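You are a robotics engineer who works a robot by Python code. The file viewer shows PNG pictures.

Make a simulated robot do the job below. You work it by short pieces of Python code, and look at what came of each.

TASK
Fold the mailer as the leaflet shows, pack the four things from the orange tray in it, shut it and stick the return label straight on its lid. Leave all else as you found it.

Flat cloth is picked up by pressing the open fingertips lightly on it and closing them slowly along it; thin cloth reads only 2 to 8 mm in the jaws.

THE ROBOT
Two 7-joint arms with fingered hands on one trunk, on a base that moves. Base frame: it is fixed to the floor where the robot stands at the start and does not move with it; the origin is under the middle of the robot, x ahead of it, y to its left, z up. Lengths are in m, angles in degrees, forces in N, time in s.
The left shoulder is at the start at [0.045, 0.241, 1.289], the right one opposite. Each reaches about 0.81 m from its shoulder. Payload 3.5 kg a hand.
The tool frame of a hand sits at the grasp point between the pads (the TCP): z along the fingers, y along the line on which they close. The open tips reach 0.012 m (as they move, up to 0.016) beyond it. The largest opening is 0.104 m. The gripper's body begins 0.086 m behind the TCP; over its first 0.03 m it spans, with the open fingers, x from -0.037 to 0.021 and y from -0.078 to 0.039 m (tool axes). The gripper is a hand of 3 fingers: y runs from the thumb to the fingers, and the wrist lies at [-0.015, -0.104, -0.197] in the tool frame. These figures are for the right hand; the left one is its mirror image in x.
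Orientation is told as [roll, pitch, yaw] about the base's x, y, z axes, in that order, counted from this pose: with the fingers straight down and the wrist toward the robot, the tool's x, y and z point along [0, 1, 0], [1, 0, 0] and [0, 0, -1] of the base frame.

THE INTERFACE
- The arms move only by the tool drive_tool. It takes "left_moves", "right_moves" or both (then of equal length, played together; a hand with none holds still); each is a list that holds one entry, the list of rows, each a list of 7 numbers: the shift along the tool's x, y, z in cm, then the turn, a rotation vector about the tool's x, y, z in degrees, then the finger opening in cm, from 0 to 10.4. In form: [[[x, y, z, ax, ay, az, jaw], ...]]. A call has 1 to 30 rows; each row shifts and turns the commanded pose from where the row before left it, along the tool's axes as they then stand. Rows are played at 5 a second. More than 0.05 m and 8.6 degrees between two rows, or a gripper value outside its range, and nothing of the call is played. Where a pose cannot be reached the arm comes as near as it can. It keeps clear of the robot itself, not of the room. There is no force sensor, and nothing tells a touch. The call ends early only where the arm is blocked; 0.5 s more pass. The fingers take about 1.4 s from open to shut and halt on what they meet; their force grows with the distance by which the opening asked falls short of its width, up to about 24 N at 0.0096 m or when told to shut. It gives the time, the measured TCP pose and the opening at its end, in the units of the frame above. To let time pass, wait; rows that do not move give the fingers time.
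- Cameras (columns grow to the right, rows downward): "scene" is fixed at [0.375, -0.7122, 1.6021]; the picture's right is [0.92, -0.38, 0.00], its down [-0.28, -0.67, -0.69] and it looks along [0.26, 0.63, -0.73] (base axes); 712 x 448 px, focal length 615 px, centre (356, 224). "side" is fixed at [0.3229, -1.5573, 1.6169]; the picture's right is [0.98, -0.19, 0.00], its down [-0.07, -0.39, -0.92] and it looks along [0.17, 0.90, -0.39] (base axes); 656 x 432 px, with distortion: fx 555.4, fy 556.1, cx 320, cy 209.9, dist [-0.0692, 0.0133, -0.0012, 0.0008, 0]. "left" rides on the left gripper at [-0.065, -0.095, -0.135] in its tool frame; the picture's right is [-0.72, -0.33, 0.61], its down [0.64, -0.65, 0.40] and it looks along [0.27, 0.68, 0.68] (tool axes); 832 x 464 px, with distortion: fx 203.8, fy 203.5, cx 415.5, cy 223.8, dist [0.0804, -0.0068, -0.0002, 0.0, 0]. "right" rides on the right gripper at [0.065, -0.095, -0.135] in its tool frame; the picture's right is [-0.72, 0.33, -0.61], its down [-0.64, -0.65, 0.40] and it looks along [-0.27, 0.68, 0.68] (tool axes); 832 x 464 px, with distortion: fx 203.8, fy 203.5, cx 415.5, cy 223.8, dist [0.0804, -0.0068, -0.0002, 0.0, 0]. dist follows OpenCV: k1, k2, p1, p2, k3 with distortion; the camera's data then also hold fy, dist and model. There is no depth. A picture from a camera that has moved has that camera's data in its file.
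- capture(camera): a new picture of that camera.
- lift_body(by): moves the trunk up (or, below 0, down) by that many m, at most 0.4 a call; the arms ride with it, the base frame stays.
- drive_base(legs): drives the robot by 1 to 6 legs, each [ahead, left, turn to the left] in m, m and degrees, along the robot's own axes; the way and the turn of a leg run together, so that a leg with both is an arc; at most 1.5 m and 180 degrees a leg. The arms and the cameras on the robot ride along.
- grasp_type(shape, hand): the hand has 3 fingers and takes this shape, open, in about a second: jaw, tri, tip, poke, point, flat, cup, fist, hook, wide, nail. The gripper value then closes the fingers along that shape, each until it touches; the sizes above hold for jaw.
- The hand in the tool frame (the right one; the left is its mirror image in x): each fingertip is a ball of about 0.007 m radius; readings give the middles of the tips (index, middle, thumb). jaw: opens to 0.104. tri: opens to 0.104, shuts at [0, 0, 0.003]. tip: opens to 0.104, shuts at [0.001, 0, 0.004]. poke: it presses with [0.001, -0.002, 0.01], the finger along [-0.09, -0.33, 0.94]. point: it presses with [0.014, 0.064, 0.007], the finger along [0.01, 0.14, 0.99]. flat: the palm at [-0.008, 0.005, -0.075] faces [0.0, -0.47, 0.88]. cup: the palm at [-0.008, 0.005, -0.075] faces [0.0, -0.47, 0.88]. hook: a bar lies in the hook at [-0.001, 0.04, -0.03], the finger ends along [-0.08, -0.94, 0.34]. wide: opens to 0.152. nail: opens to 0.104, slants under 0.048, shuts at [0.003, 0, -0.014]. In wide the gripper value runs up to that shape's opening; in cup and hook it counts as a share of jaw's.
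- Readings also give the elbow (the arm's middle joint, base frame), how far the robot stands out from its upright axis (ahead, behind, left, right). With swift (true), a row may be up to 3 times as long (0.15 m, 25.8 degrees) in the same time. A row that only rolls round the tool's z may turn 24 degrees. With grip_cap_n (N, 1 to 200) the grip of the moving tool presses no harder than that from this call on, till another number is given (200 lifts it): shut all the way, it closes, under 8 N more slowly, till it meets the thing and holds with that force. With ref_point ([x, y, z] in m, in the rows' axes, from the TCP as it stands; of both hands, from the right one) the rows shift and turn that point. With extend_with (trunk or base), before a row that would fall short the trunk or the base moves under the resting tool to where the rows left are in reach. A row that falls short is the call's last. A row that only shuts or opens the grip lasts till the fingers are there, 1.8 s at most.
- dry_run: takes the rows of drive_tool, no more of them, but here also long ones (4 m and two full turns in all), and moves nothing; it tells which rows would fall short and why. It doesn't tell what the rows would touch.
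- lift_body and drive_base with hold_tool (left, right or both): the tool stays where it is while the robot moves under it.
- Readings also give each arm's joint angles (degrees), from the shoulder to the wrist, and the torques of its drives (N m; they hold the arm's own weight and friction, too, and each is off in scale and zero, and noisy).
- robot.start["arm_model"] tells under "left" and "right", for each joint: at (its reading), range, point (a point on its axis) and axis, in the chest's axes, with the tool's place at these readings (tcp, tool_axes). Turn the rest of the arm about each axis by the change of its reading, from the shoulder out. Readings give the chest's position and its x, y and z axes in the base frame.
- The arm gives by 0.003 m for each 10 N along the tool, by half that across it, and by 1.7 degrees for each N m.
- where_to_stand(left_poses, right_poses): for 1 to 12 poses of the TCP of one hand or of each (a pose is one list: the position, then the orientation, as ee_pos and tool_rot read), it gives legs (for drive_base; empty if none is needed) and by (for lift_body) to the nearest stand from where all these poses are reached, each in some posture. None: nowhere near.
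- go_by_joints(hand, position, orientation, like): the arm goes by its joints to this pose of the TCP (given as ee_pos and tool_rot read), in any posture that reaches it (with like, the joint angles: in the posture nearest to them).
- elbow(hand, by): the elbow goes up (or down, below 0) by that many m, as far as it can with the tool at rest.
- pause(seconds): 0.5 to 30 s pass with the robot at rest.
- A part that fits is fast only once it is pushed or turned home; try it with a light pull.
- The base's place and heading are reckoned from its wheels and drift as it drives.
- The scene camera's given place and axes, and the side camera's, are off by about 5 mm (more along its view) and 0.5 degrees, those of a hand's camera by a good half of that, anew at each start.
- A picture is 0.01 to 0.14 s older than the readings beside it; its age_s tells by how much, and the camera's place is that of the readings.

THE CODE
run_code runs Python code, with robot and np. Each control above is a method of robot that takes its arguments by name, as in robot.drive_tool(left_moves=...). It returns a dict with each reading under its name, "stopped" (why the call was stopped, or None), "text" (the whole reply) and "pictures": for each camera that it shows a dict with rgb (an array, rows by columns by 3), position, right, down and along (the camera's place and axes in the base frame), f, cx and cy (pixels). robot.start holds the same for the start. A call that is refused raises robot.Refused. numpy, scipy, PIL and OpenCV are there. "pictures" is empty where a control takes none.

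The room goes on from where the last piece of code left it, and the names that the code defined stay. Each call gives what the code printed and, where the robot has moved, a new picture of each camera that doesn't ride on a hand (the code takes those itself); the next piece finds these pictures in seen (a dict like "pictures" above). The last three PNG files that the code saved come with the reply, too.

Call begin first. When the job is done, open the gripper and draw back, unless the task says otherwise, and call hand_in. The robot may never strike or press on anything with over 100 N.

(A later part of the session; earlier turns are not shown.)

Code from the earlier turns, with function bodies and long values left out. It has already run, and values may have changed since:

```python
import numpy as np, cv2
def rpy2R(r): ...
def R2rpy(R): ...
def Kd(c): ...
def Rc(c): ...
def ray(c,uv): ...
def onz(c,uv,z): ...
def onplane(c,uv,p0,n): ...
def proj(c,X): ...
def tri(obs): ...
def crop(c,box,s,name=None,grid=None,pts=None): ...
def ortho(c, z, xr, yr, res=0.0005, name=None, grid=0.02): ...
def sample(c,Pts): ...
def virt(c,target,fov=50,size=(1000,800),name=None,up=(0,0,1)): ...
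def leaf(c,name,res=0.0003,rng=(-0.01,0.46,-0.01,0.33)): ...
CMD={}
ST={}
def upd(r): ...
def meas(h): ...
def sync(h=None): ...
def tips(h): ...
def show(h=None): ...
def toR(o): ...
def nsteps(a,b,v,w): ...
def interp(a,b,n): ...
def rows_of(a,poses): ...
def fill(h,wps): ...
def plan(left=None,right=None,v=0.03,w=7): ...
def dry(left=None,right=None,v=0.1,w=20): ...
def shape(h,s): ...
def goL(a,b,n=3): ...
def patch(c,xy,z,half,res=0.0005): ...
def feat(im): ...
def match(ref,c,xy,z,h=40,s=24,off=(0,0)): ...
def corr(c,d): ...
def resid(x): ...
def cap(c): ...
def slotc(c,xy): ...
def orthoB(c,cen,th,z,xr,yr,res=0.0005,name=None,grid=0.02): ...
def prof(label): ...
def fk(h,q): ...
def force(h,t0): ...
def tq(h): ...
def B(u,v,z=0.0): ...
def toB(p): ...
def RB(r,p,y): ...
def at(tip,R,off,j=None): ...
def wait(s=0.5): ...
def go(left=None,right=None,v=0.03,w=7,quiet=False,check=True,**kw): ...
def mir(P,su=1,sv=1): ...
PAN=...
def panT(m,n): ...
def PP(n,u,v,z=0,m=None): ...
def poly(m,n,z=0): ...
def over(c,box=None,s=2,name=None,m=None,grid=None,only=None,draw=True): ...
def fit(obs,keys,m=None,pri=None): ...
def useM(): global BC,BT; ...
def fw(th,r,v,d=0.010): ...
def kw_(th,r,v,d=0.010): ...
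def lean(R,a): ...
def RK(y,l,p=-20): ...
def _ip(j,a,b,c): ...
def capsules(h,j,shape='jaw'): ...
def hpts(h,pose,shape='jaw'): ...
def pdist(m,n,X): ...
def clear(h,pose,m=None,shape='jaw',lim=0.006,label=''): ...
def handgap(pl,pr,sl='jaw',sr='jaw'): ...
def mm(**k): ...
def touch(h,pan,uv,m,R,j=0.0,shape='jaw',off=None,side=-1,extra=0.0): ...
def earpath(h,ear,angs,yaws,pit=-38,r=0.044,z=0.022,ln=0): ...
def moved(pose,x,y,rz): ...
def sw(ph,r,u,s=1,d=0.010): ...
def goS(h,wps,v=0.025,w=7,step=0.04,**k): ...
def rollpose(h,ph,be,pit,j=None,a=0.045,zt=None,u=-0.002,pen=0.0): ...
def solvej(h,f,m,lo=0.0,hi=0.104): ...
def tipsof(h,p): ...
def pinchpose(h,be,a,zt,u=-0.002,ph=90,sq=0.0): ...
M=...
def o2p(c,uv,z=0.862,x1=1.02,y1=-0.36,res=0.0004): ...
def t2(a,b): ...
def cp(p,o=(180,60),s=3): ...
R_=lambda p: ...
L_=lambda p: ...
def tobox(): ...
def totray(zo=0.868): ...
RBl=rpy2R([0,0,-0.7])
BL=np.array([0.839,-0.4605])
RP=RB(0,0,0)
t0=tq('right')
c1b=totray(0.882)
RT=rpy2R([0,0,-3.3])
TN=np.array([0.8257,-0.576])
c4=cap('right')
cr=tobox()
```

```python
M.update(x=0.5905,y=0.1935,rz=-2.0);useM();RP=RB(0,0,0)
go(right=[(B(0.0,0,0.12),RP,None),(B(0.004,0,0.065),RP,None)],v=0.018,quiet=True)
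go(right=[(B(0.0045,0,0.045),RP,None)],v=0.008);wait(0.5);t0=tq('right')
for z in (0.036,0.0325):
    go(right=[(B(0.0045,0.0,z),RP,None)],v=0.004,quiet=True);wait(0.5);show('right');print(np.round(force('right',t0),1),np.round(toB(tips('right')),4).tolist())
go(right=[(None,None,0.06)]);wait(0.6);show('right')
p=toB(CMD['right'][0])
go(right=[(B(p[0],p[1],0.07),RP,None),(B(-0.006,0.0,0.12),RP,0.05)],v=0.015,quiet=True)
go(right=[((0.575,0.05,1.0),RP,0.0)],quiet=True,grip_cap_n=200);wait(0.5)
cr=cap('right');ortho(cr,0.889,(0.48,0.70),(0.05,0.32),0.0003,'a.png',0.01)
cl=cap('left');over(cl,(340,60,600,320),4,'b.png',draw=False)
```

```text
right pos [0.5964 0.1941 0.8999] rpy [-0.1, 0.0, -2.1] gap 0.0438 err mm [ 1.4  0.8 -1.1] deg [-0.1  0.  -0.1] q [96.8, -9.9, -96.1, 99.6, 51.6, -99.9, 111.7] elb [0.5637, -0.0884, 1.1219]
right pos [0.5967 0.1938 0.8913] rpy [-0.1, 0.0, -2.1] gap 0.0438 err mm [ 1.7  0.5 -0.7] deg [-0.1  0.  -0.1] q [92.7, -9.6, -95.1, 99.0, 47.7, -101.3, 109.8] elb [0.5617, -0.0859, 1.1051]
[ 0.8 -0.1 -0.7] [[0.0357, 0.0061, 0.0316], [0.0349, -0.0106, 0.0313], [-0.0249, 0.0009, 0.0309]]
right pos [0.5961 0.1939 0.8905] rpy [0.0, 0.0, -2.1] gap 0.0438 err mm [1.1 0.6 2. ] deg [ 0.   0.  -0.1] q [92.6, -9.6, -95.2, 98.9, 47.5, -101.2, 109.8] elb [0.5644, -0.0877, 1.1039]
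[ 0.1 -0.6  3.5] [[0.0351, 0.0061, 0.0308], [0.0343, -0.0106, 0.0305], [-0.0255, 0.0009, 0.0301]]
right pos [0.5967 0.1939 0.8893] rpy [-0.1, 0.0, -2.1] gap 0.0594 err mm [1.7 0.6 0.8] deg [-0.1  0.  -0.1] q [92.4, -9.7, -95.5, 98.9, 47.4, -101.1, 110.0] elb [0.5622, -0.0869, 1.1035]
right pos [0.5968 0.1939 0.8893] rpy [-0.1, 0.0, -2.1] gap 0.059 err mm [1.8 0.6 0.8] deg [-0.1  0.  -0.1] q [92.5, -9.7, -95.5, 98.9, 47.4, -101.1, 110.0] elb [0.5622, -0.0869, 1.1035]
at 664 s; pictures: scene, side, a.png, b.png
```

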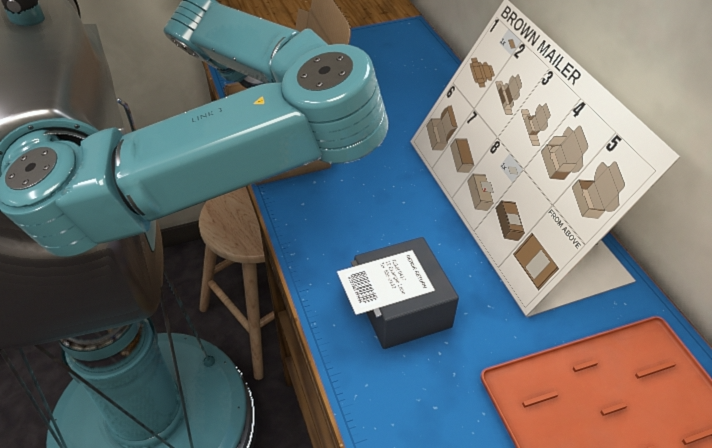

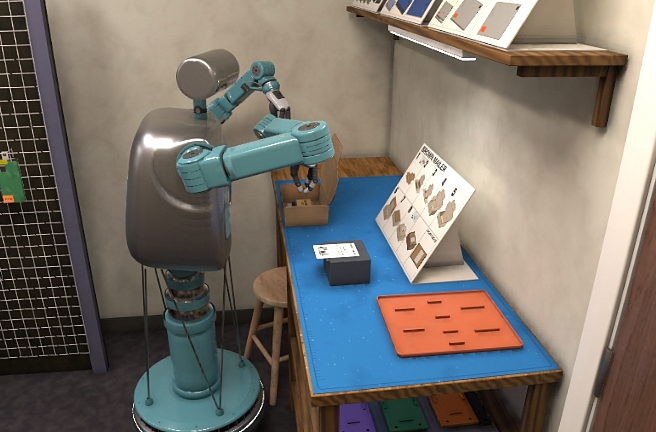

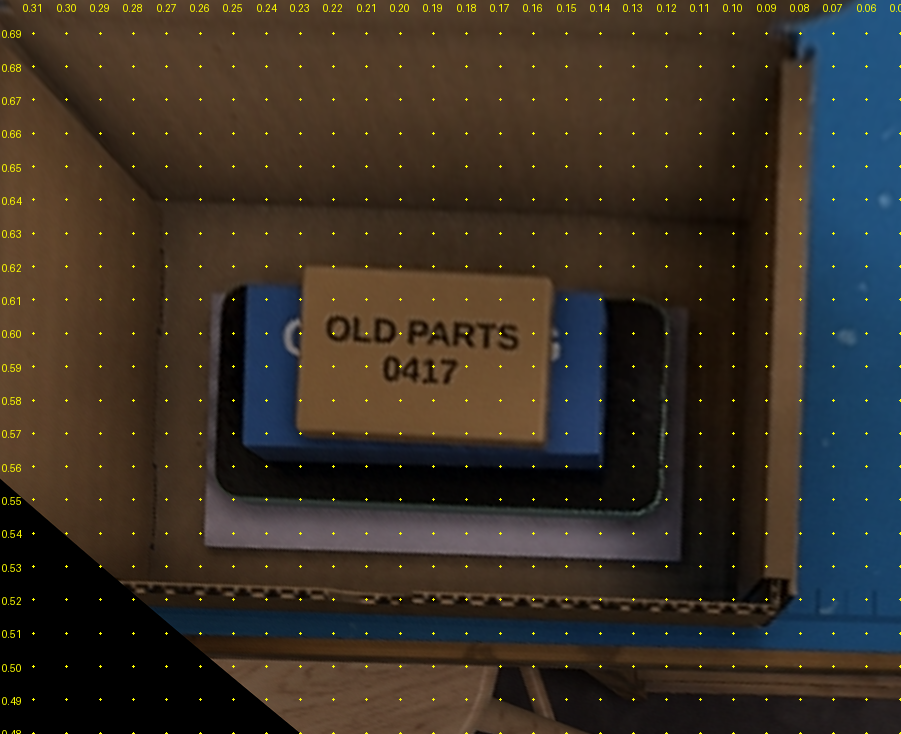

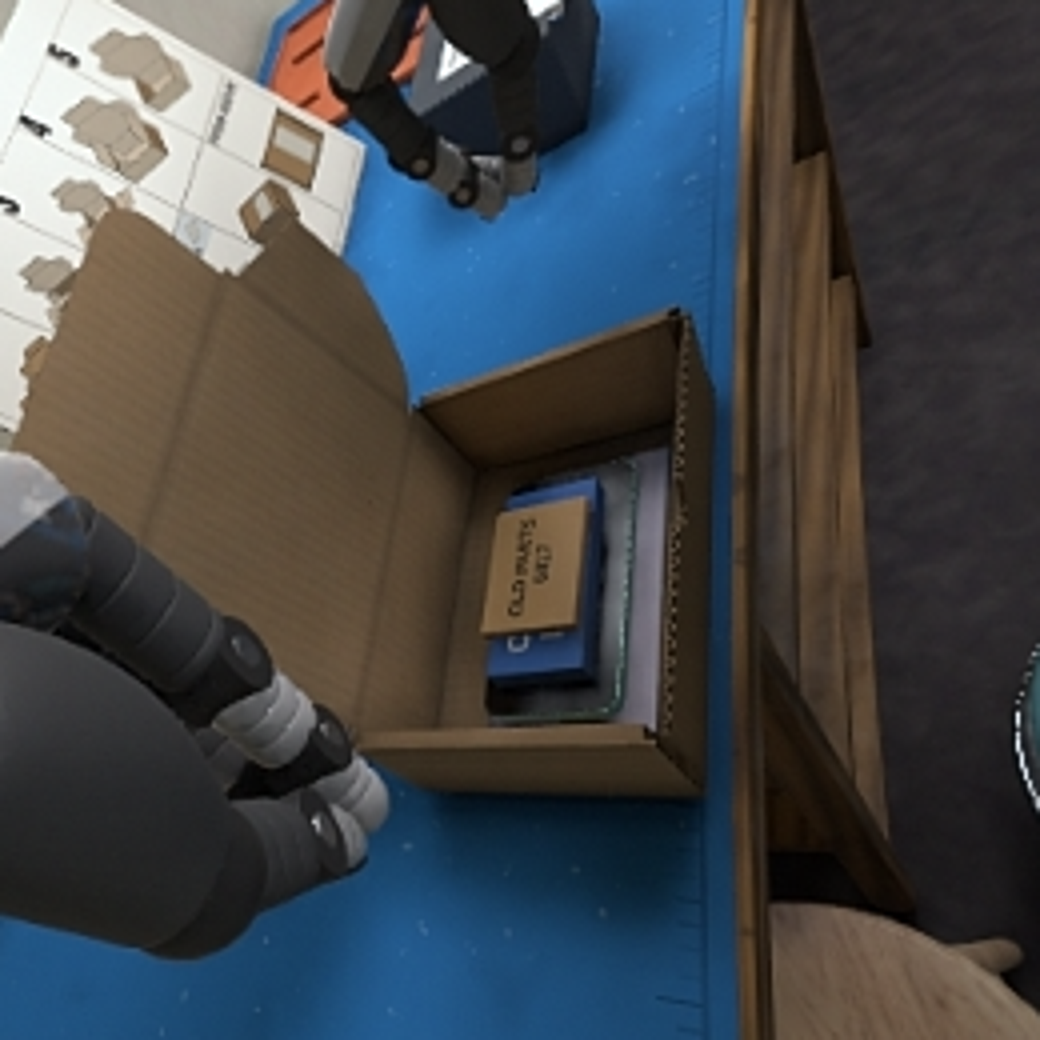

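```python
go(right=[((0.58,-0.16,1.02),(0,0,15),0.0)],left=[((0.56,0.27,1.04),(0,0,-20),0.0)],v=0.035)
r=upd(robot.lift_body(by=0.12));sync();show();print(ST['stands out'],ST['robot x, y, heading'])
r=upd(robot.elbow(hand='left',by=-0.08));sync();show('left');print(ST['stands out'])
```

```text
NOT RUN (chunk 0 of 7 rows): left hand would fall short: row 6, 7 (row 6: joint 4 at its end (1 is at the shoulder); short by 0.004 m and 1.0 degrees; the last pose is in reach with the trunk moved by -0.05 m; with extend_with the robot looks for a place from which the rows are in reach)
right hand would fall short: row 4, 5, 6, 7 (row 4: joint 4 at its end (1 is at the shoulder); short by 0.027 m and 2.0 degrees; the last pose is in reach with the trunk moved by -0.1 m; with extend_with the robot looks for a place from which the rows are in reach)
left fingertips at the last pose, as now bent (base frame): [[0.56, 0.264, 1.037], [0.565, 0.281, 1.038], [0.559, 0.273, 1.04]]
right fingertips at the last pose, as now bent (base frame): [[0.582, -0.153, 1.016], [0.587, -0.169, 1.016], [0.572, -0.162, 1.017]]
Traceback (most recent call last):
  File "code101", line 1, in <module>
    go(right=[((0.58,-0.16,1.02),(0,0,15),0.0)],left=[((0.56,0.27,1.04),(0,0,-20),0.0)],v=0.035)
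    ~~^^^^^^^^^^^^^^^^^^^^^^^^^^^^^^^^^^^^^^^^^^^^^^^^^^^^^^^^^^^^^^^^^^^^^^^^^^^^^^^^^^^^^^^^^^
RuntimeError: reach
at 664 s; pictures: scene, side
```

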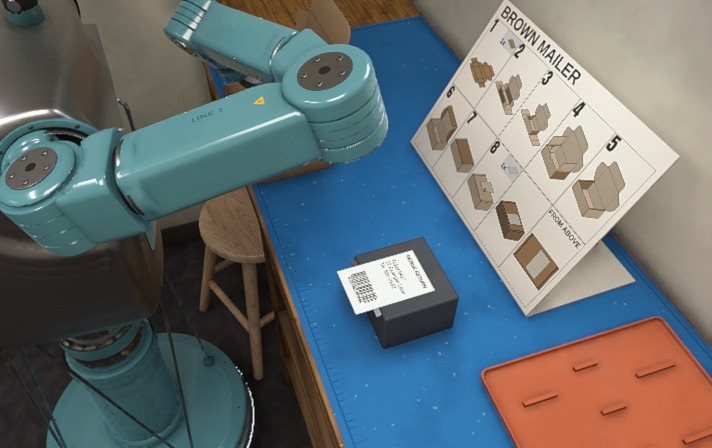

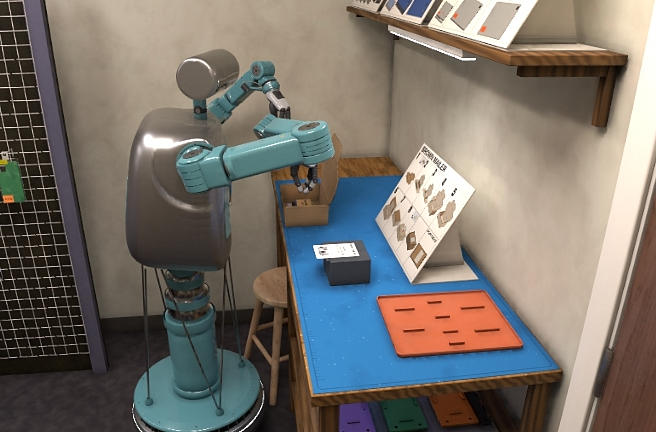

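```python
r=upd(robot.lift_body(by=0.10,hold_tool='both'));sync();show();print(r['stopped'],ST['stands out'],ST['robot x, y, heading'],ST['chest position'])
r=upd(robot.drive_base(legs=[[-0.05,0.06,0]],hold_tool='both'));sync();show();print(r['stopped'],ST['stands out'],ST['robot x, y, heading'])
```

```text
left pos [0.5367 0.3854 1.0993] rpy [-0.1, 0.3, -53.9] gap 0.0 err mm [0. 0. 0.] deg [0. 0. 0.] q [19.3, 67.0, 11.8, 127.1, 97.7, -88.8, -15.3] elb [0.2847, 0.5859, 1.1412]
right pos [0.5754 0.0514 0.9981] rpy [0.0, -0.1, -2.0] gap 0.0 err mm [0. 0. 0.] deg [0. 0. 0.] q [102.8, 15.3, -106.9, 126.6, 53.2, -90.8, 118.7] elb [0.5427, -0.2188, 1.2734]
None [0.433, 0.24, 0.596, 0.362] [0.1886, 0.0642, 1.4] [0.2194, 0.0676, 1.2464]
left pos [0.5376 0.3835 1.099 ] rpy [-0.1, 0.2, -53.8] gap 0.0 err mm [0. 0. 0.] deg [0. 0. 0.] q [46.5, 57.0, -15.9, 122.8, 88.0, -90.8, -6.5] elb [0.3129, 0.6155, 1.1318]
right pos [0.5772 0.0482 0.9989] rpy [0.0, -0.1, -2.0] gap 0.0 err mm [0. 0. 0.] deg [0. 0. 0.] q [105.3, 28.5, -109.9, 125.1, 51.1, -81.4, 107.4] elb [0.4749, -0.2288, 1.2808]
None [0.484, 0.24, 0.567, 0.427] [0.1353, 0.1227, 1.7]
at 668 s; pictures: scene, side
```

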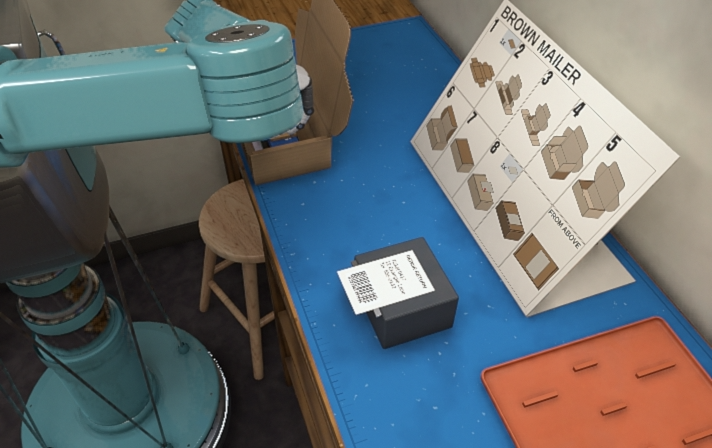

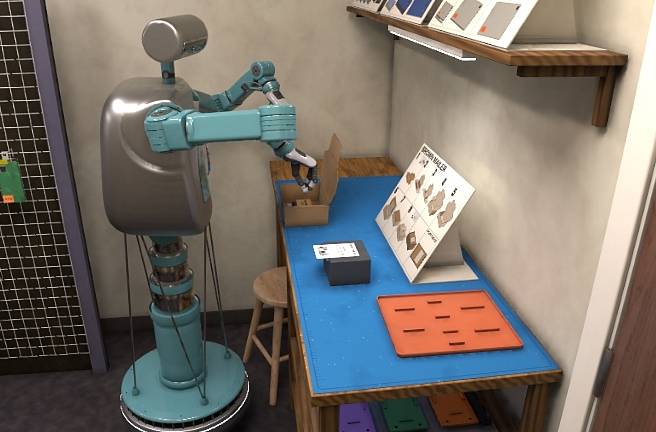

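```python
r=upd(robot.drive_base(legs=[[0,0.05,0]],hold_tool='both'));sync();print(r['stopped'],ST['stands out'],ST['robot x, y, heading'])
go(right=[((0.55,0.04,1.0),(0,-25,25),0.0)],left=[((0.55,0.35,1.0),(0,-25,-25),0.0)]);wait(0.5);print(ST['stands out'])
cl=cap('left');cr=cap('right')
over(cl,None,1.8,'a.png');over(cr,None,1.8,'b.png')
```

```text
None [0.484, 0.24, 0.542, 0.478] [0.1334, 0.1688, 1.3]
NOT RUN (chunk 0 of 6 rows): right hand would fall short: row 5, 6 (row 5: joint 4 at its end (1 is at the shoulder); short by 0.003 m and 2.0 degrees; the last pose is in reach with the trunk moved by 0.05 m; with extend_with the robot looks for a place from which the rows are in reach)
left fingertips at the last pose, as now bent (base frame): [[0.55, 0.341, 0.998], [0.556, 0.357, 0.998], [0.549, 0.35, 0.999]]
right fingertips at the last pose, as now bent (base frame): [[0.551, 0.047, 0.997], [0.557, 0.032, 0.997], [0.55, 0.039, 0.998]]
Traceback (most recent call last):
  File "code103", line 2, in <module>
    go(right=[((0.55,0.04,1.0),(0,-25,25),0.0)],left=[((0.55,0.35,1.0),(0,-25,-25),0.0)]);wait(0.5);print(ST['stands out'])
    ~~^^^^^^^^^^^^^^^^^^^^^^^^^^^^^^^^^^^^^^^^^^^^^^^^^^^^^^^^^^^^^^^^^^^^^^^^^^^^^^^^^^^
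RuntimeError: reach
at 670 s; pictures: scene, side
```

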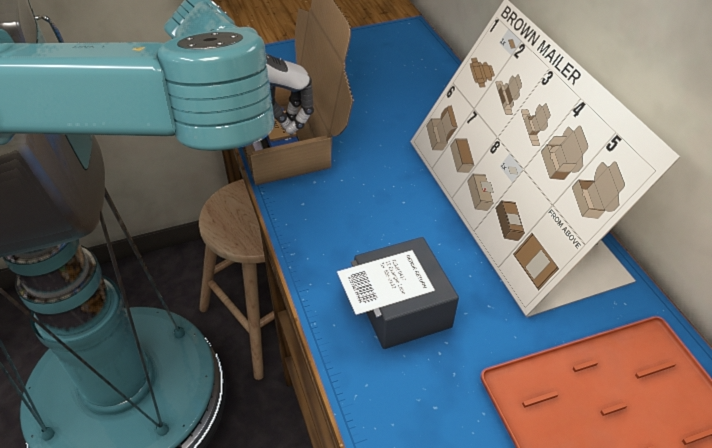

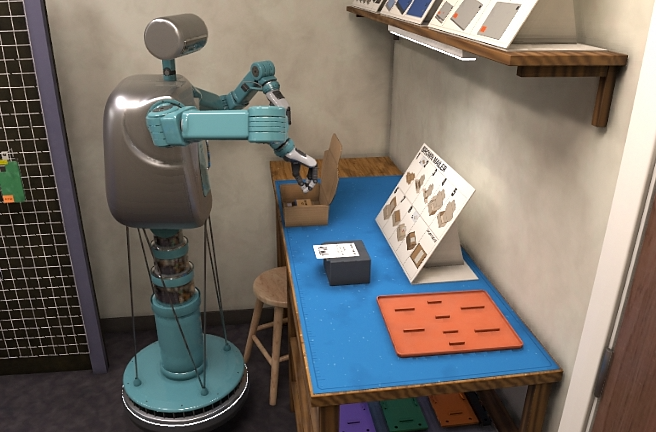

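```python
go(right=[((0.58,0.05,1.0),(0,-15,10),0.0)],left=[((0.58,0.34,1.0),(0,-15,-10),0.0)]);wait(0.5);print(ST['stands out'])
cl=cap('left');cr=cap('right')
over(cl,None,1.8,'a.png');over(cr,None,1.8,'b.png')
```

```text
left pos [0.5812 0.3377 1.0008] rpy [-0.1, -14.7, -10.0] gap 0.0 err mm [ 1.2 -2.3  0.8] deg [-0.   0.3 -0. ] q [31.6, 38.2, -36.7, 137.5, 16.9, -86.8, 43.7] elb [0.3093, 0.5893, 1.0292]
right pos [0.5805 0.0484 0.9991] rpy [0.2, -15.0, 10.1] gap 0.0 err mm [ 0.5 -1.6 -0.9] deg [0.2 0.  0.2] q [102.3, 45.3, -116.8, 138.2, 21.8, -75.2, 101.9] elb [0.4307, -0.2566, 1.255]
[0.488, 0.24, 0.488, 0.508]
at 673 s; pictures: scene, side, a.png, b.png
```

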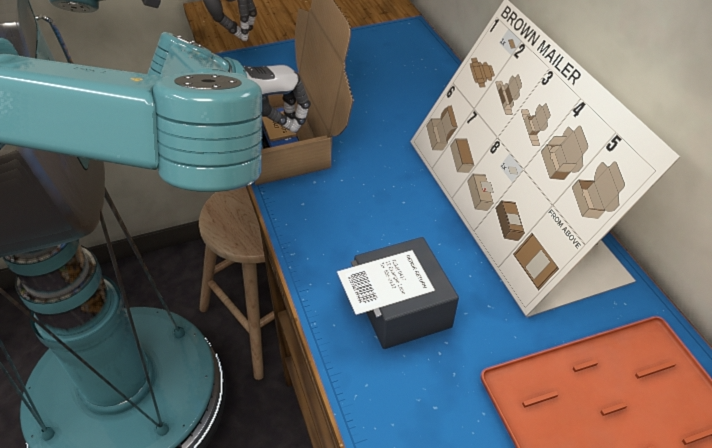

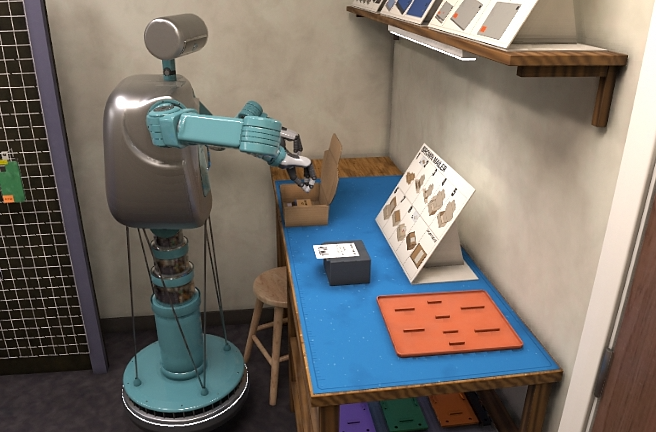

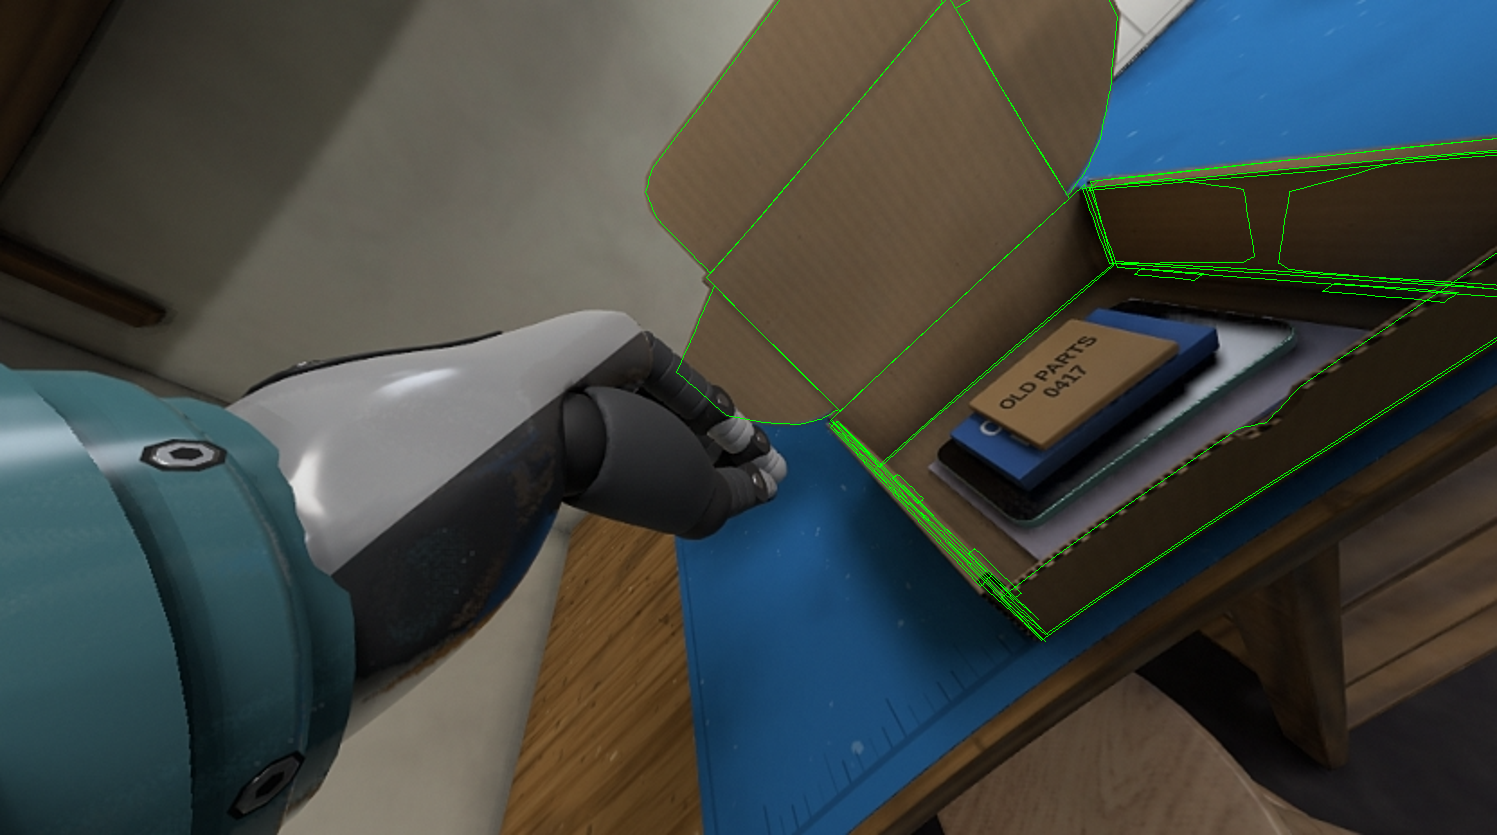

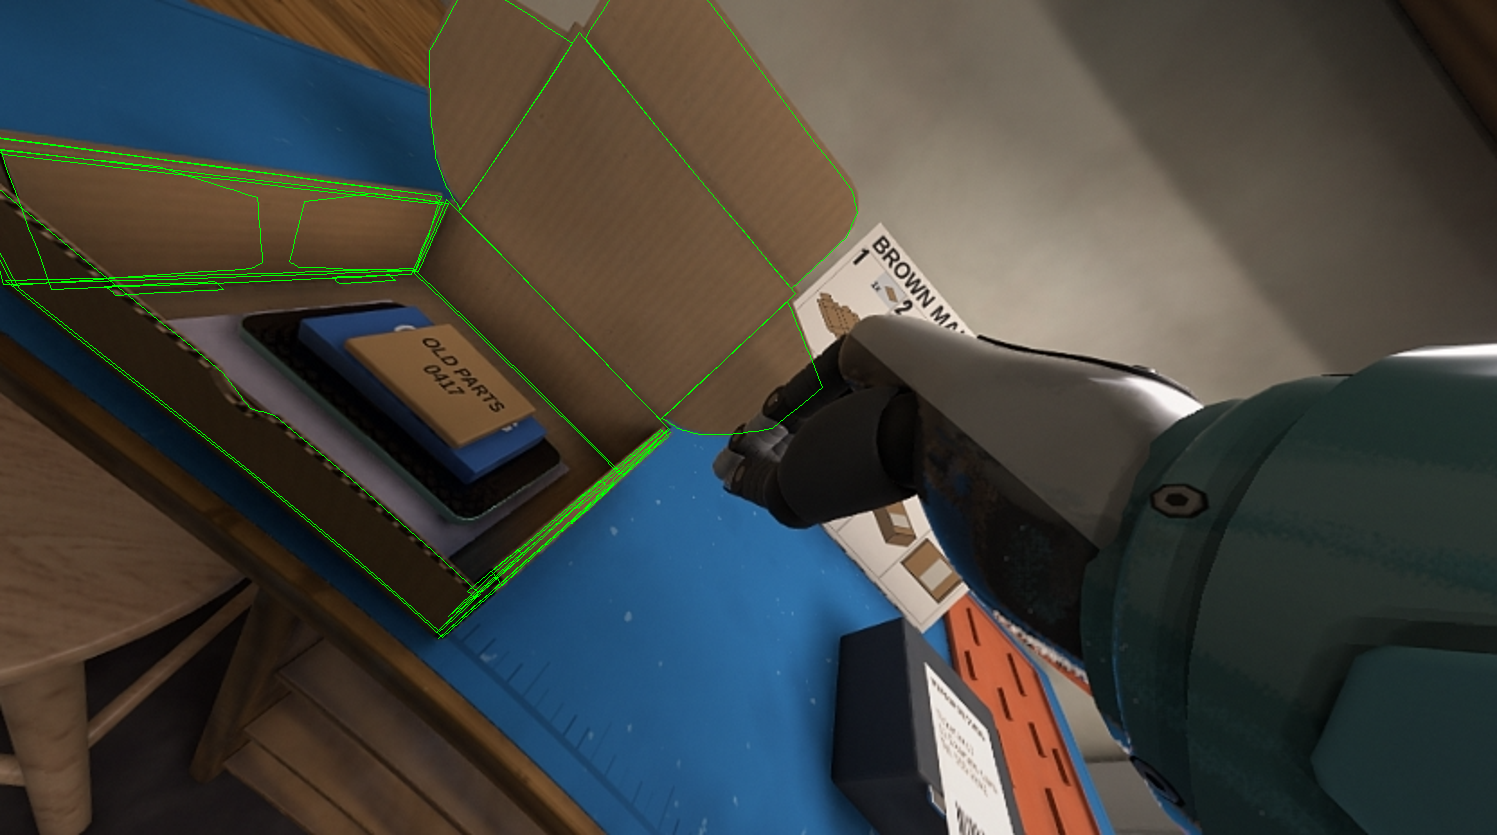

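```python
M['lid']=-12
Rr=RB(0,-12,20);Rl=RB(0,-12,-20)
pr=touch('right','F',(-0.092,-0.085),M,Rr);pl=touch('left','F',(-0.092,0.085),M,Rl)
clear('right',pr,lim=0.012);clear('left',pl,lim=0.012);print(toB(pr[0]),toB(pl[0]),handgap(pl,pr))
ex=B(1,0)-B(0,0);ey=B(0,1)-B(0,0);ez=np.array([0,0,1.])
WR=[(pr[0]+0.03*ex-0.09*ey+0.05*ez,Rr,0),(pr[0]-0.015*ex-0.06*ey+0.01*ez,Rr,0),(pr[0]-0.012*ex,Rr,0)]
WL=[(pl[0]+0.03*ex+0.09*ey+0.05*ez,Rl,0),(pl[0]-0.015*ex+0.06*ey+0.01*ez,Rl,0),(pl[0]-0.012*ex,Rl,0)]
for h,W in (('right',WR),('left',WL)):
    for p in plan(**{h:W},v=0.02)[h]: 
        clear(h,p,lim=0.006) if min(pdist(M,n,hpts(h,p)[1]).min() for n in PAN)<0.016 else None
dry(left=WL+[(pl[0]+0.03*ex,Rl,0)],right=WR+[(pr[0]+0.03*ex,Rr,0)])
```

```text
right F:mid0 +0,mid1 +1
 left F:mid0 +0,mid1 +1
[-0.1127 -0.0834  0.0223] [-0.1127  0.0834  0.0223] ('cam', 'cam', 94)
right hand would fall short: row 2, 3 (row 2: joint 4 at its end (1 is at the shoulder); short by 0.028 m and 2.0 degrees; another posture of the arm reaches the last pose; with extend_with the robot looks for a place from which the rows are in reach)
left fingertips at the last pose, as now bent (base frame): [[0.511, 0.271, 0.875], [0.516, 0.287, 0.876], [0.509, 0.28, 0.877]]
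right fingertips at the last pose, as now bent (base frame): [[0.506, 0.119, 0.875], [0.51, 0.104, 0.875], [0.505, 0.112, 0.877]]
at 673 s; pictures: scene, side
```

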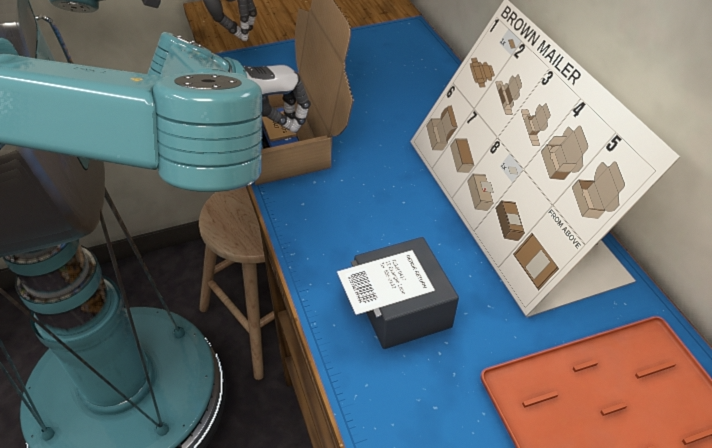

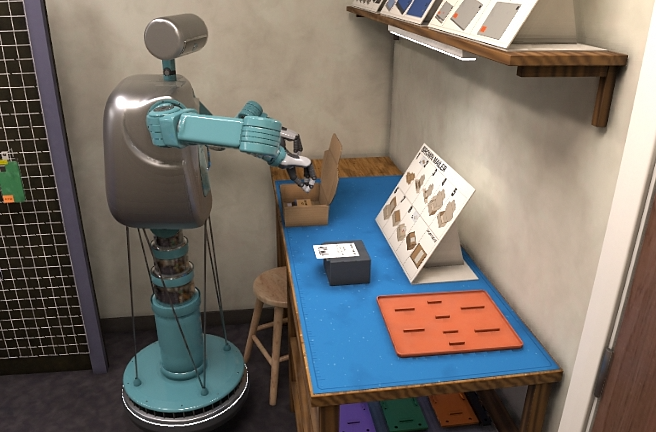

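```python
r=upd(robot.lift_body(by=0.08,hold_tool='both'));sync();show();print(r['stopped'],ST['stands out'],ST['chest position'])
d=dry(left=WL+[(pl[0]+0.03*ex,Rl,0)],right=WR+[(pr[0]+0.03*ex,Rr,0)],v=0.03,w=7)
if 'every row' in d['text']:
    go(left=WL,right=WR,v=0.025)
    Rr2=RB(0,-12,21);Rl2=RB(0,-12,-19)
    go(left=[(pl[0]+0.03*ex,Rl,0)],right=[(pr[0]+0.033*ex,Rr,0)],v=0.005)
    go(left=[(pl[0]+0.015*ex,Rl,0)],right=[(pr[0]+0.015*ex,Rr,0)],v=0.01);wait(0.5)
    cl=cap('left');cr=cap('right');m=mm(x=M['x']+0.031,y=M['y']-0.001)
    over(cl,None,1.8,'a.png',m=m);over(cr,None,1.8,'b.png',m=m)
```

```text
left pos [0.5812 0.338  1.0006] rpy [-0.1, -14.7, -10.0] gap 0.0 err mm [0. 0. 0.] deg [0. 0. 0.] q [21.4, 38.3, -40.7, 126.9, 8.2, -70.9, 44.3] elb [0.2602, 0.5872, 1.0932]
right pos [0.5813 0.0497 0.9985] rpy [0.2, -15.0, 10.1] gap 0.0 err mm [0. 0. 0.] deg [0. 0. 0.] q [90.2, 40.8, -123.1, 127.4, 8.7, -70.1, 107.8] elb [0.424, -0.2433, 1.2901]
None [0.488, 0.24, 0.487, 0.492] [0.1537, 0.1719, 1.321]
every row is in reach
left fingertips at the last pose, as now bent (base frame): [[0.51, 0.273, 0.875], [0.516, 0.289, 0.875], [0.509, 0.282, 0.877]]
right fingertips at the last pose, as now bent (base frame): [[0.505, 0.12, 0.876], [0.509, 0.104, 0.876], [0.505, 0.111, 0.878]]
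left pos [0.4678 0.2817 0.8783] rpy [-0.2, -12.3, -21.8] gap 0.0 err mm [-1.   0.5 -0. ] deg [-0.3 -0.2  0.2] q [0.1, 35.2, -48.4, 122.2, -10.6, -52.2, 42.5] elb [0.1672, 0.568, 1.0672]
right pos [0.4615 0.114  0.8796] rpy [-0.1, -12.3, 17.7] gap 0.0 err mm [-1.5 -0.5  1.3] deg [-0.  -0.3 -0.3] q [60.6, 29.2, -121.7, 120.9, -12.3, -80.1, 107.0] elb [0.4078, -0.187, 1.1648]
left pos [0.5105 0.2815 0.8781] rpy [-0.2, -12.3, -21.8] gap 0.0 err mm [-0.3  1.8 -0.2] deg [-0.3 -0.2  0.2] q [7.0, 33.0, -48.0, 116.3, -4.4, -51.4, 39.8] elb [0.1999, 0.5637, 1.0634]
right pos [0.5075 0.1133 0.8781] rpy [-0.1, -12.4, 17.7] gap 0.0 err mm [-0.5  0.4 -0.2] deg [ 0.  -0.4 -0.3] q [64.2, 29.8, -119.8, 115.3, -8.2, -72.2, 106.2] elb [0.4163, -0.1901, 1.1775]
left pos [0.4953 0.2801 0.8792] rpy [-0.2, -12.4, -21.8] gap 0.0 err mm [-0.5 -0.2  0.9] deg [-0.3 -0.3  0.2] q [4.4, 33.6, -47.9, 118.5, -6.5, -51.8, 40.5] elb [0.1883, 0.5643, 1.0641]
right pos [0.489  0.1131 0.8786] rpy [0.0, -12.3, 17.7] gap 0.0 err mm [-1.  -0.5  0.3] deg [ 0.1 -0.3 -0.3] q [62.5, 30.0, -120.0, 117.7, -9.9, -75.1, 106.1] elb [0.4087, -0.19, 1.1705]
at 681 s; pictures: scene, side, a.png, b.png
```

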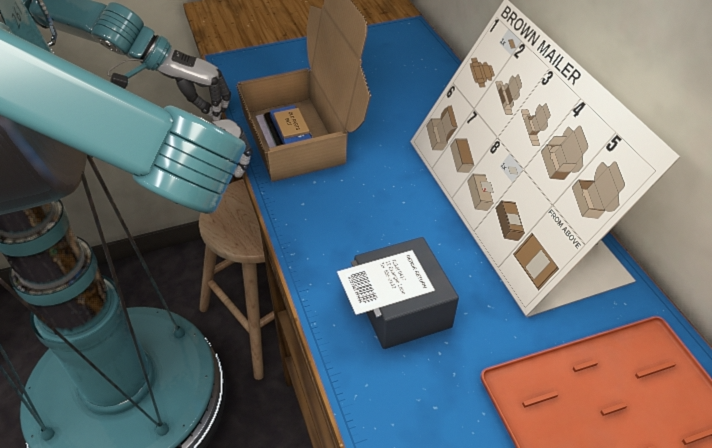

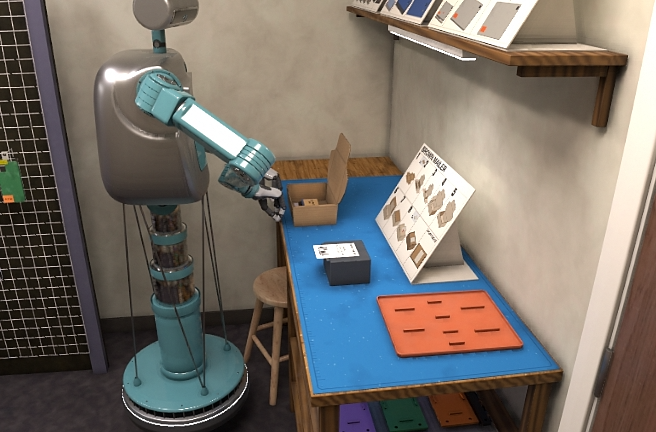

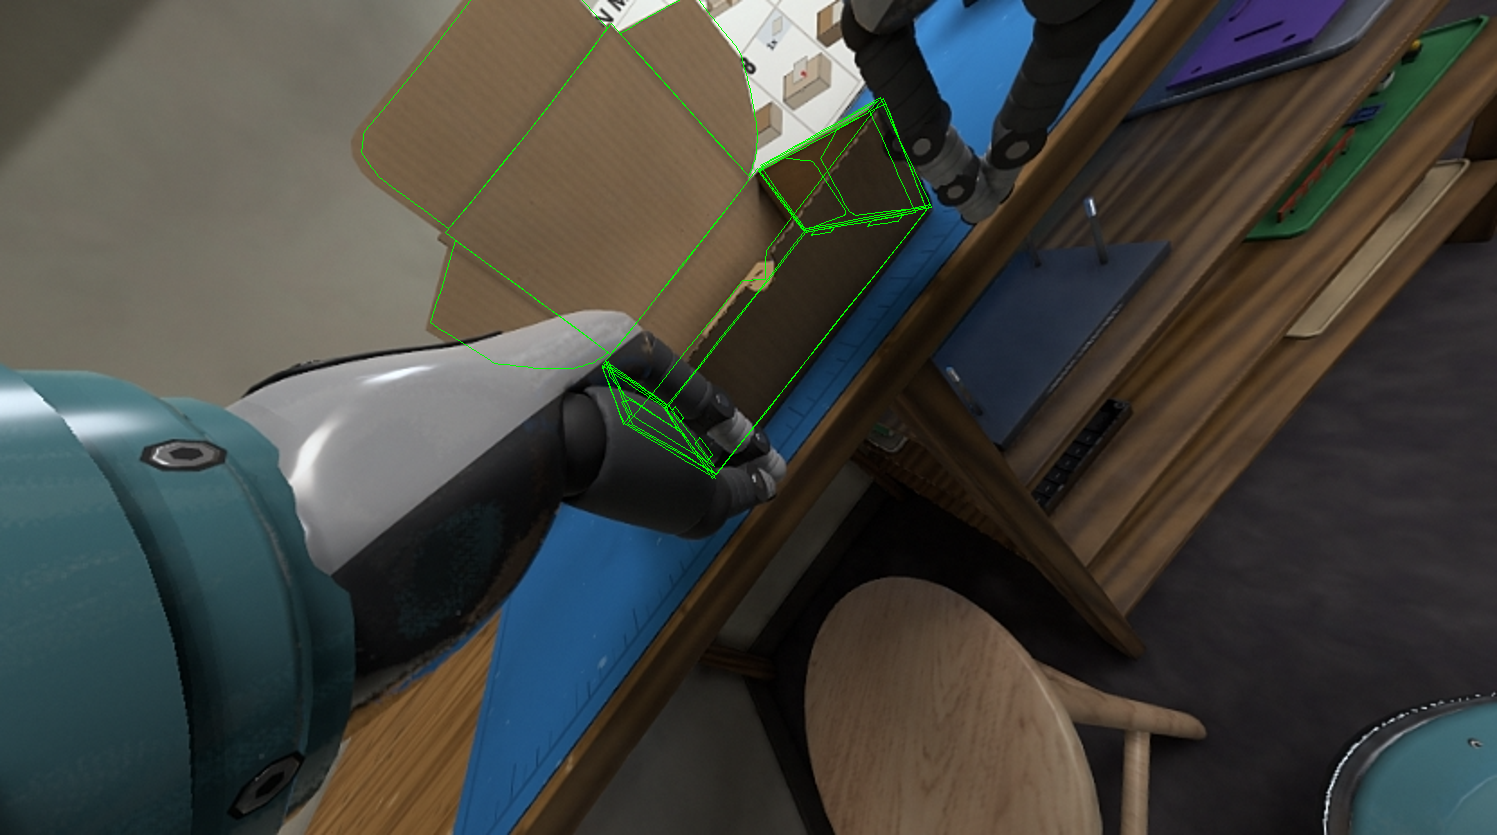

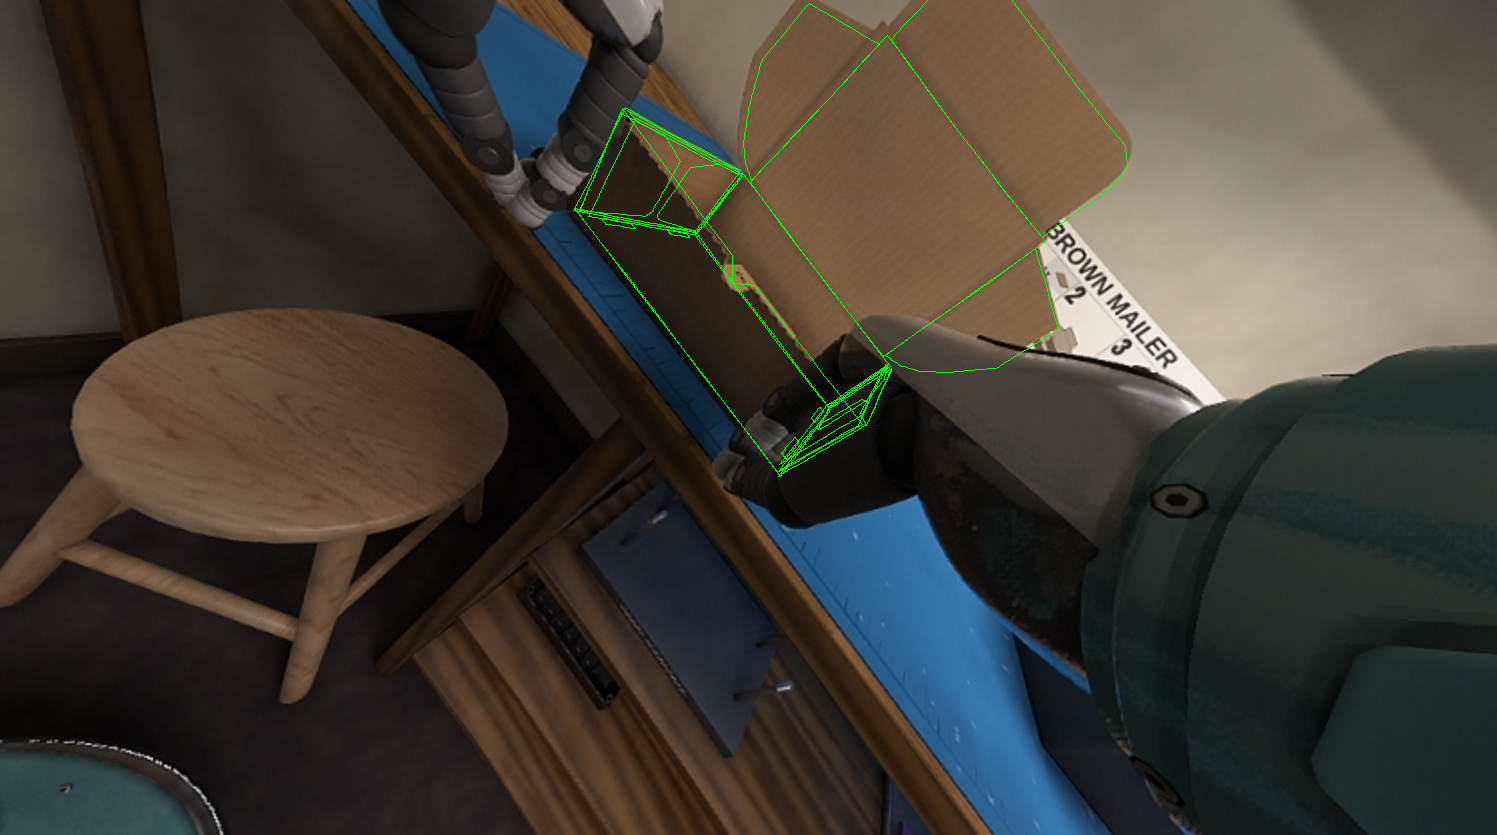

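```python
M.update(x=M['x']+0.031,y=M['y']-0.001,F=86);useM()
ex=B(1,0)-B(0,0);ey=B(0,1)-B(0,0)
def holdlid(h,v,m=None,pitch=4,j=0.0,u=0.267,yaw=0):
    R=RB(0,pitch,yaw);return at(PP('lid',u,v,-0.0015,m or M),R,(0,0,0.003),j)
def wingpath(h,R,ths,u=0.215,w=0.047,m=None):
    s=1 if h=='left' else -1;k='wL' if h=='left' else 'wR';out=[]
    for t in ths:
        m2=dict(m or M);m2[k]=t;out.append((touch(h,k,(u,s*(0.096+w)),m2,R),m2))
    return out
ph=holdlid('right',0.02);clear('right',ph,lim=0.008);print(ph[0])
for R in (RB(0,-25,-70),RB(0,-35,-70),RB(0,-35,-60)):
    print(R2rpy(R))
    for p,m2 in wingpath('left',R,(0,30,60,90)):
        clear('left',p,m2,lim=0.004,label=str(m2['wL'])+str(np.round(p[0],3))+str(handgap(p,ph)))
```

```text
right lid:mid2 -7,thb2 -6,idx2 -5; T:thb2 -4,mid2 -4,idx2 -4
[0.729  0.2088 1.0513]
[  0. -25. -72.]
0[0.746 0.332 0.994]('mid0', 'idx1', 93) left wL:idx0 +0,idx1 +1
30[0.718 0.341 1.002]('mid0', 'idx2', 98) left wL:idx1 +0,idx0 +1
60[0.689 0.332 1.009]('palm', 'cam', 91) left wL:idx1 +0,idx2 +3
90[0.67  0.307 1.014]('palm', 'cam', 71) left wL:mid1 +0,idx1 +2,idx2 +3
[  0. -35. -72.]
0[0.747 0.333 0.993]('mid0', 'idx1', 99) left wL:idx0 +0,idx1 +1
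30[0.717 0.341 1.001]('mid0', 'idx2', 105) left wL:idx1 +0,idx0 +3
60[0.687 0.329 1.009]('mid0', 'idx2', 97) left wL:idx1 +0,idx2 +1
90[0.67  0.303 1.014]('mid0', 'thb0', 78) left wL:idx1 +0,idx2 +0,mid1 +1
[  0. -35. -62.]
0[0.747 0.332 0.993]('idx0', 'idx2', 100) left wL:idx0 +0,idx1 +1
30[0.717 0.341 1.001]('mid0', 'idx2', 107) left wL:idx1 +0,idx0 +2
60[0.688 0.33  1.009]('palm', 'cam', 96) left wL:idx1 +0,idx2 +2
90[0.67  0.304 1.014]('palm', 'cam', 77) left wL:idx1 +0,idx2 +1
at 681 s; pictures: none, as the robot has not moved
```

```python
RPL=RB(0,-30,-68);RPR=RB(0,-30,68)
sdir=PP('lid',0.3,0)-PP('lid',0.2,0);sdir/=np.linalg.norm(sdir)
ph=holdlid('right',0.02,j=0.05)
wp=wingpath('left',RPL,(0,10,20,30,40,50,60,70,80,90))
WR=[((0.50,0.08,0.93),RB(0,-5,10),0),((0.58,0.09,1.05),RB(0,0,5),0.0),((0.64,0.17,1.14),ph[1],0.05),(ph[0]+sdir*0.085,ph[1],0.05)]
WL=[((0.50,0.33,0.92),RB(0,-15,-25),0),((0.60,0.40,0.97),RB(0,-25,-45),0),((0.70,0.42,0.99),RPL,0),(wp[0][0][0]+0.015*ex+0.06*ey,RPL,0)]
def chk(h,W,m=None,lim=0.006,shape='jaw'):
    m=m or M
    for p in plan(**{h:W},v=0.015,w=5)[h]:
        N,X,r=hpts(h,p,shape)
        if min((pdist(m,n,X)-r).min() for n in PAN)<lim: clear(h,p,m,shape,lim=lim,label=str(np.round(p[0],3)))
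chk('right',WR);chk('left',WL)
d=dry(left=WL+[(wp[0][0][0]+0.015*ex,RPL,0)]+[p for p,_ in wp],right=WR+[ph],v=0.05,w=8)
```

```text
left hand would fall short: row 10, 11 (row 10: the arm is stretched; short by 0.009 m and 0.0 degrees; another posture of the arm reaches the last pose; with extend_with the robot looks for a place from which the rows are in reach)
left fingertips at the last pose, as now bent (base frame): [[0.664, 0.299, 1.012], [0.679, 0.307, 1.012], [0.669, 0.307, 1.013]]
right fingertips at the last pose, as now bent (base frame): [[0.73, 0.215, 1.048], [0.729, 0.199, 1.049], [0.728, 0.207, 1.051]]
at 681 s; pictures: scene, side
```

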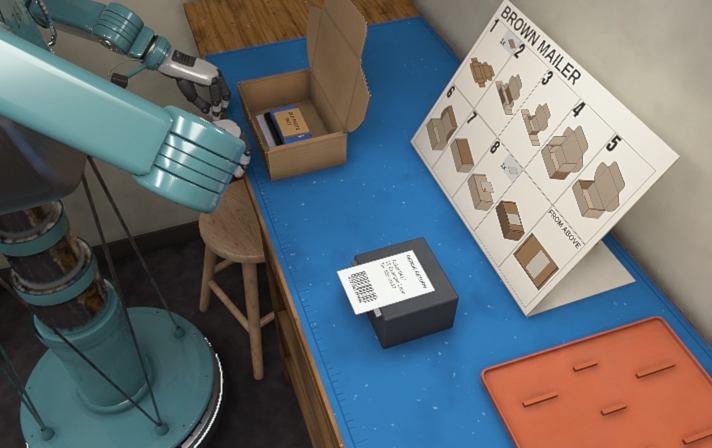

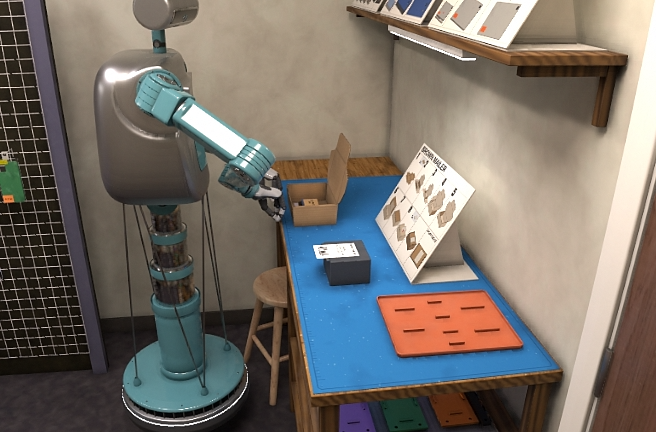

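```python
go(left=WL[:2]+[((0.66,0.41,0.99),RB(0,-28,-58),0)],right=WR[:3],v=0.035)
r=upd(robot.lift_body(by=-0.08,hold_tool='both'));sync();print(r['stopped'],ST['stands out'],ST['chest position'])
d=dry(left=WL[2:]+[(wp[0][0][0]+0.015*ex,RPL,0)]+[p for p,_ in wp],right=WR[3:]+[ph],v=0.05,w=8)
go(left=WL[2:],right=WR[3:],v=0.025);wait(0.5);print(ST['stands out'])
cl=cap('left');cr=cap('right')
over(cl,None,1.8,'a.png');over(cr,None,1.8,'b.png');cd=cap('side');over(cd,(240,60,400,240),6,'c.png',draw=False)
```

```text
left pos [0.66   0.4119 0.9908] rpy [0.4, -28.1, -60.3] gap 0.0 err mm [0.  1.9 0.8] deg [ 0.1 -0.4 -0.1] q [94.5, 46.7, -138.7, 76.4, 36.2, 37.3, 46.0] elb [0.3826, 0.6263, 1.3113]
right pos [0.6394 0.1701 1.1402] rpy [-0.2, 4.3, -2.2] gap 0.0359 err mm [-0.6  0.1  0.2] deg [-0.2  0.3 -0.2] q [95.2, 15.1, -88.9, 94.8, 59.8, -87.9, 83.4] elb [0.4764, -0.1078, 1.3345]
None [0.573, 0.24, 0.546, 0.349] [0.1697, 0.1736, 1.2447]
every row is in reach
left fingertips at the last pose, as now bent (base frame): [[0.664, 0.3, 1.011], [0.68, 0.306, 1.012], [0.67, 0.306, 1.012]]
right fingertips at the last pose, as now bent (base frame): [[0.76, 0.215, 1.046], [0.76, 0.198, 1.046], [0.695, 0.211, 1.051]]
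left pos [0.762  0.3923 0.9954] rpy [-0.2, -30.1, -70.1] gap 0.0 err mm [-1.4  0.5  1.6] deg [-0.2  0.1 -0.2] q [92.8, 29.9, -126.0, 37.2, 15.0, 63.5, 74.1] elb [0.4522, 0.5497, 1.2119]
right pos [0.7512 0.2088 1.1342] rpy [0.0, 3.7, -2.3] gap 0.0488 err mm [0.2 0.8 0.8] deg [-0.  -0.3 -0.3] q [103.8, -1.8, -83.4, 54.4, 64.3, -82.9, 59.7] elb [0.4891, -0.0212, 1.2908]
[0.686, 0.24, 0.454, 0.295]
at 689 s; pictures: scene, side, a.png, b.png, c.png
```

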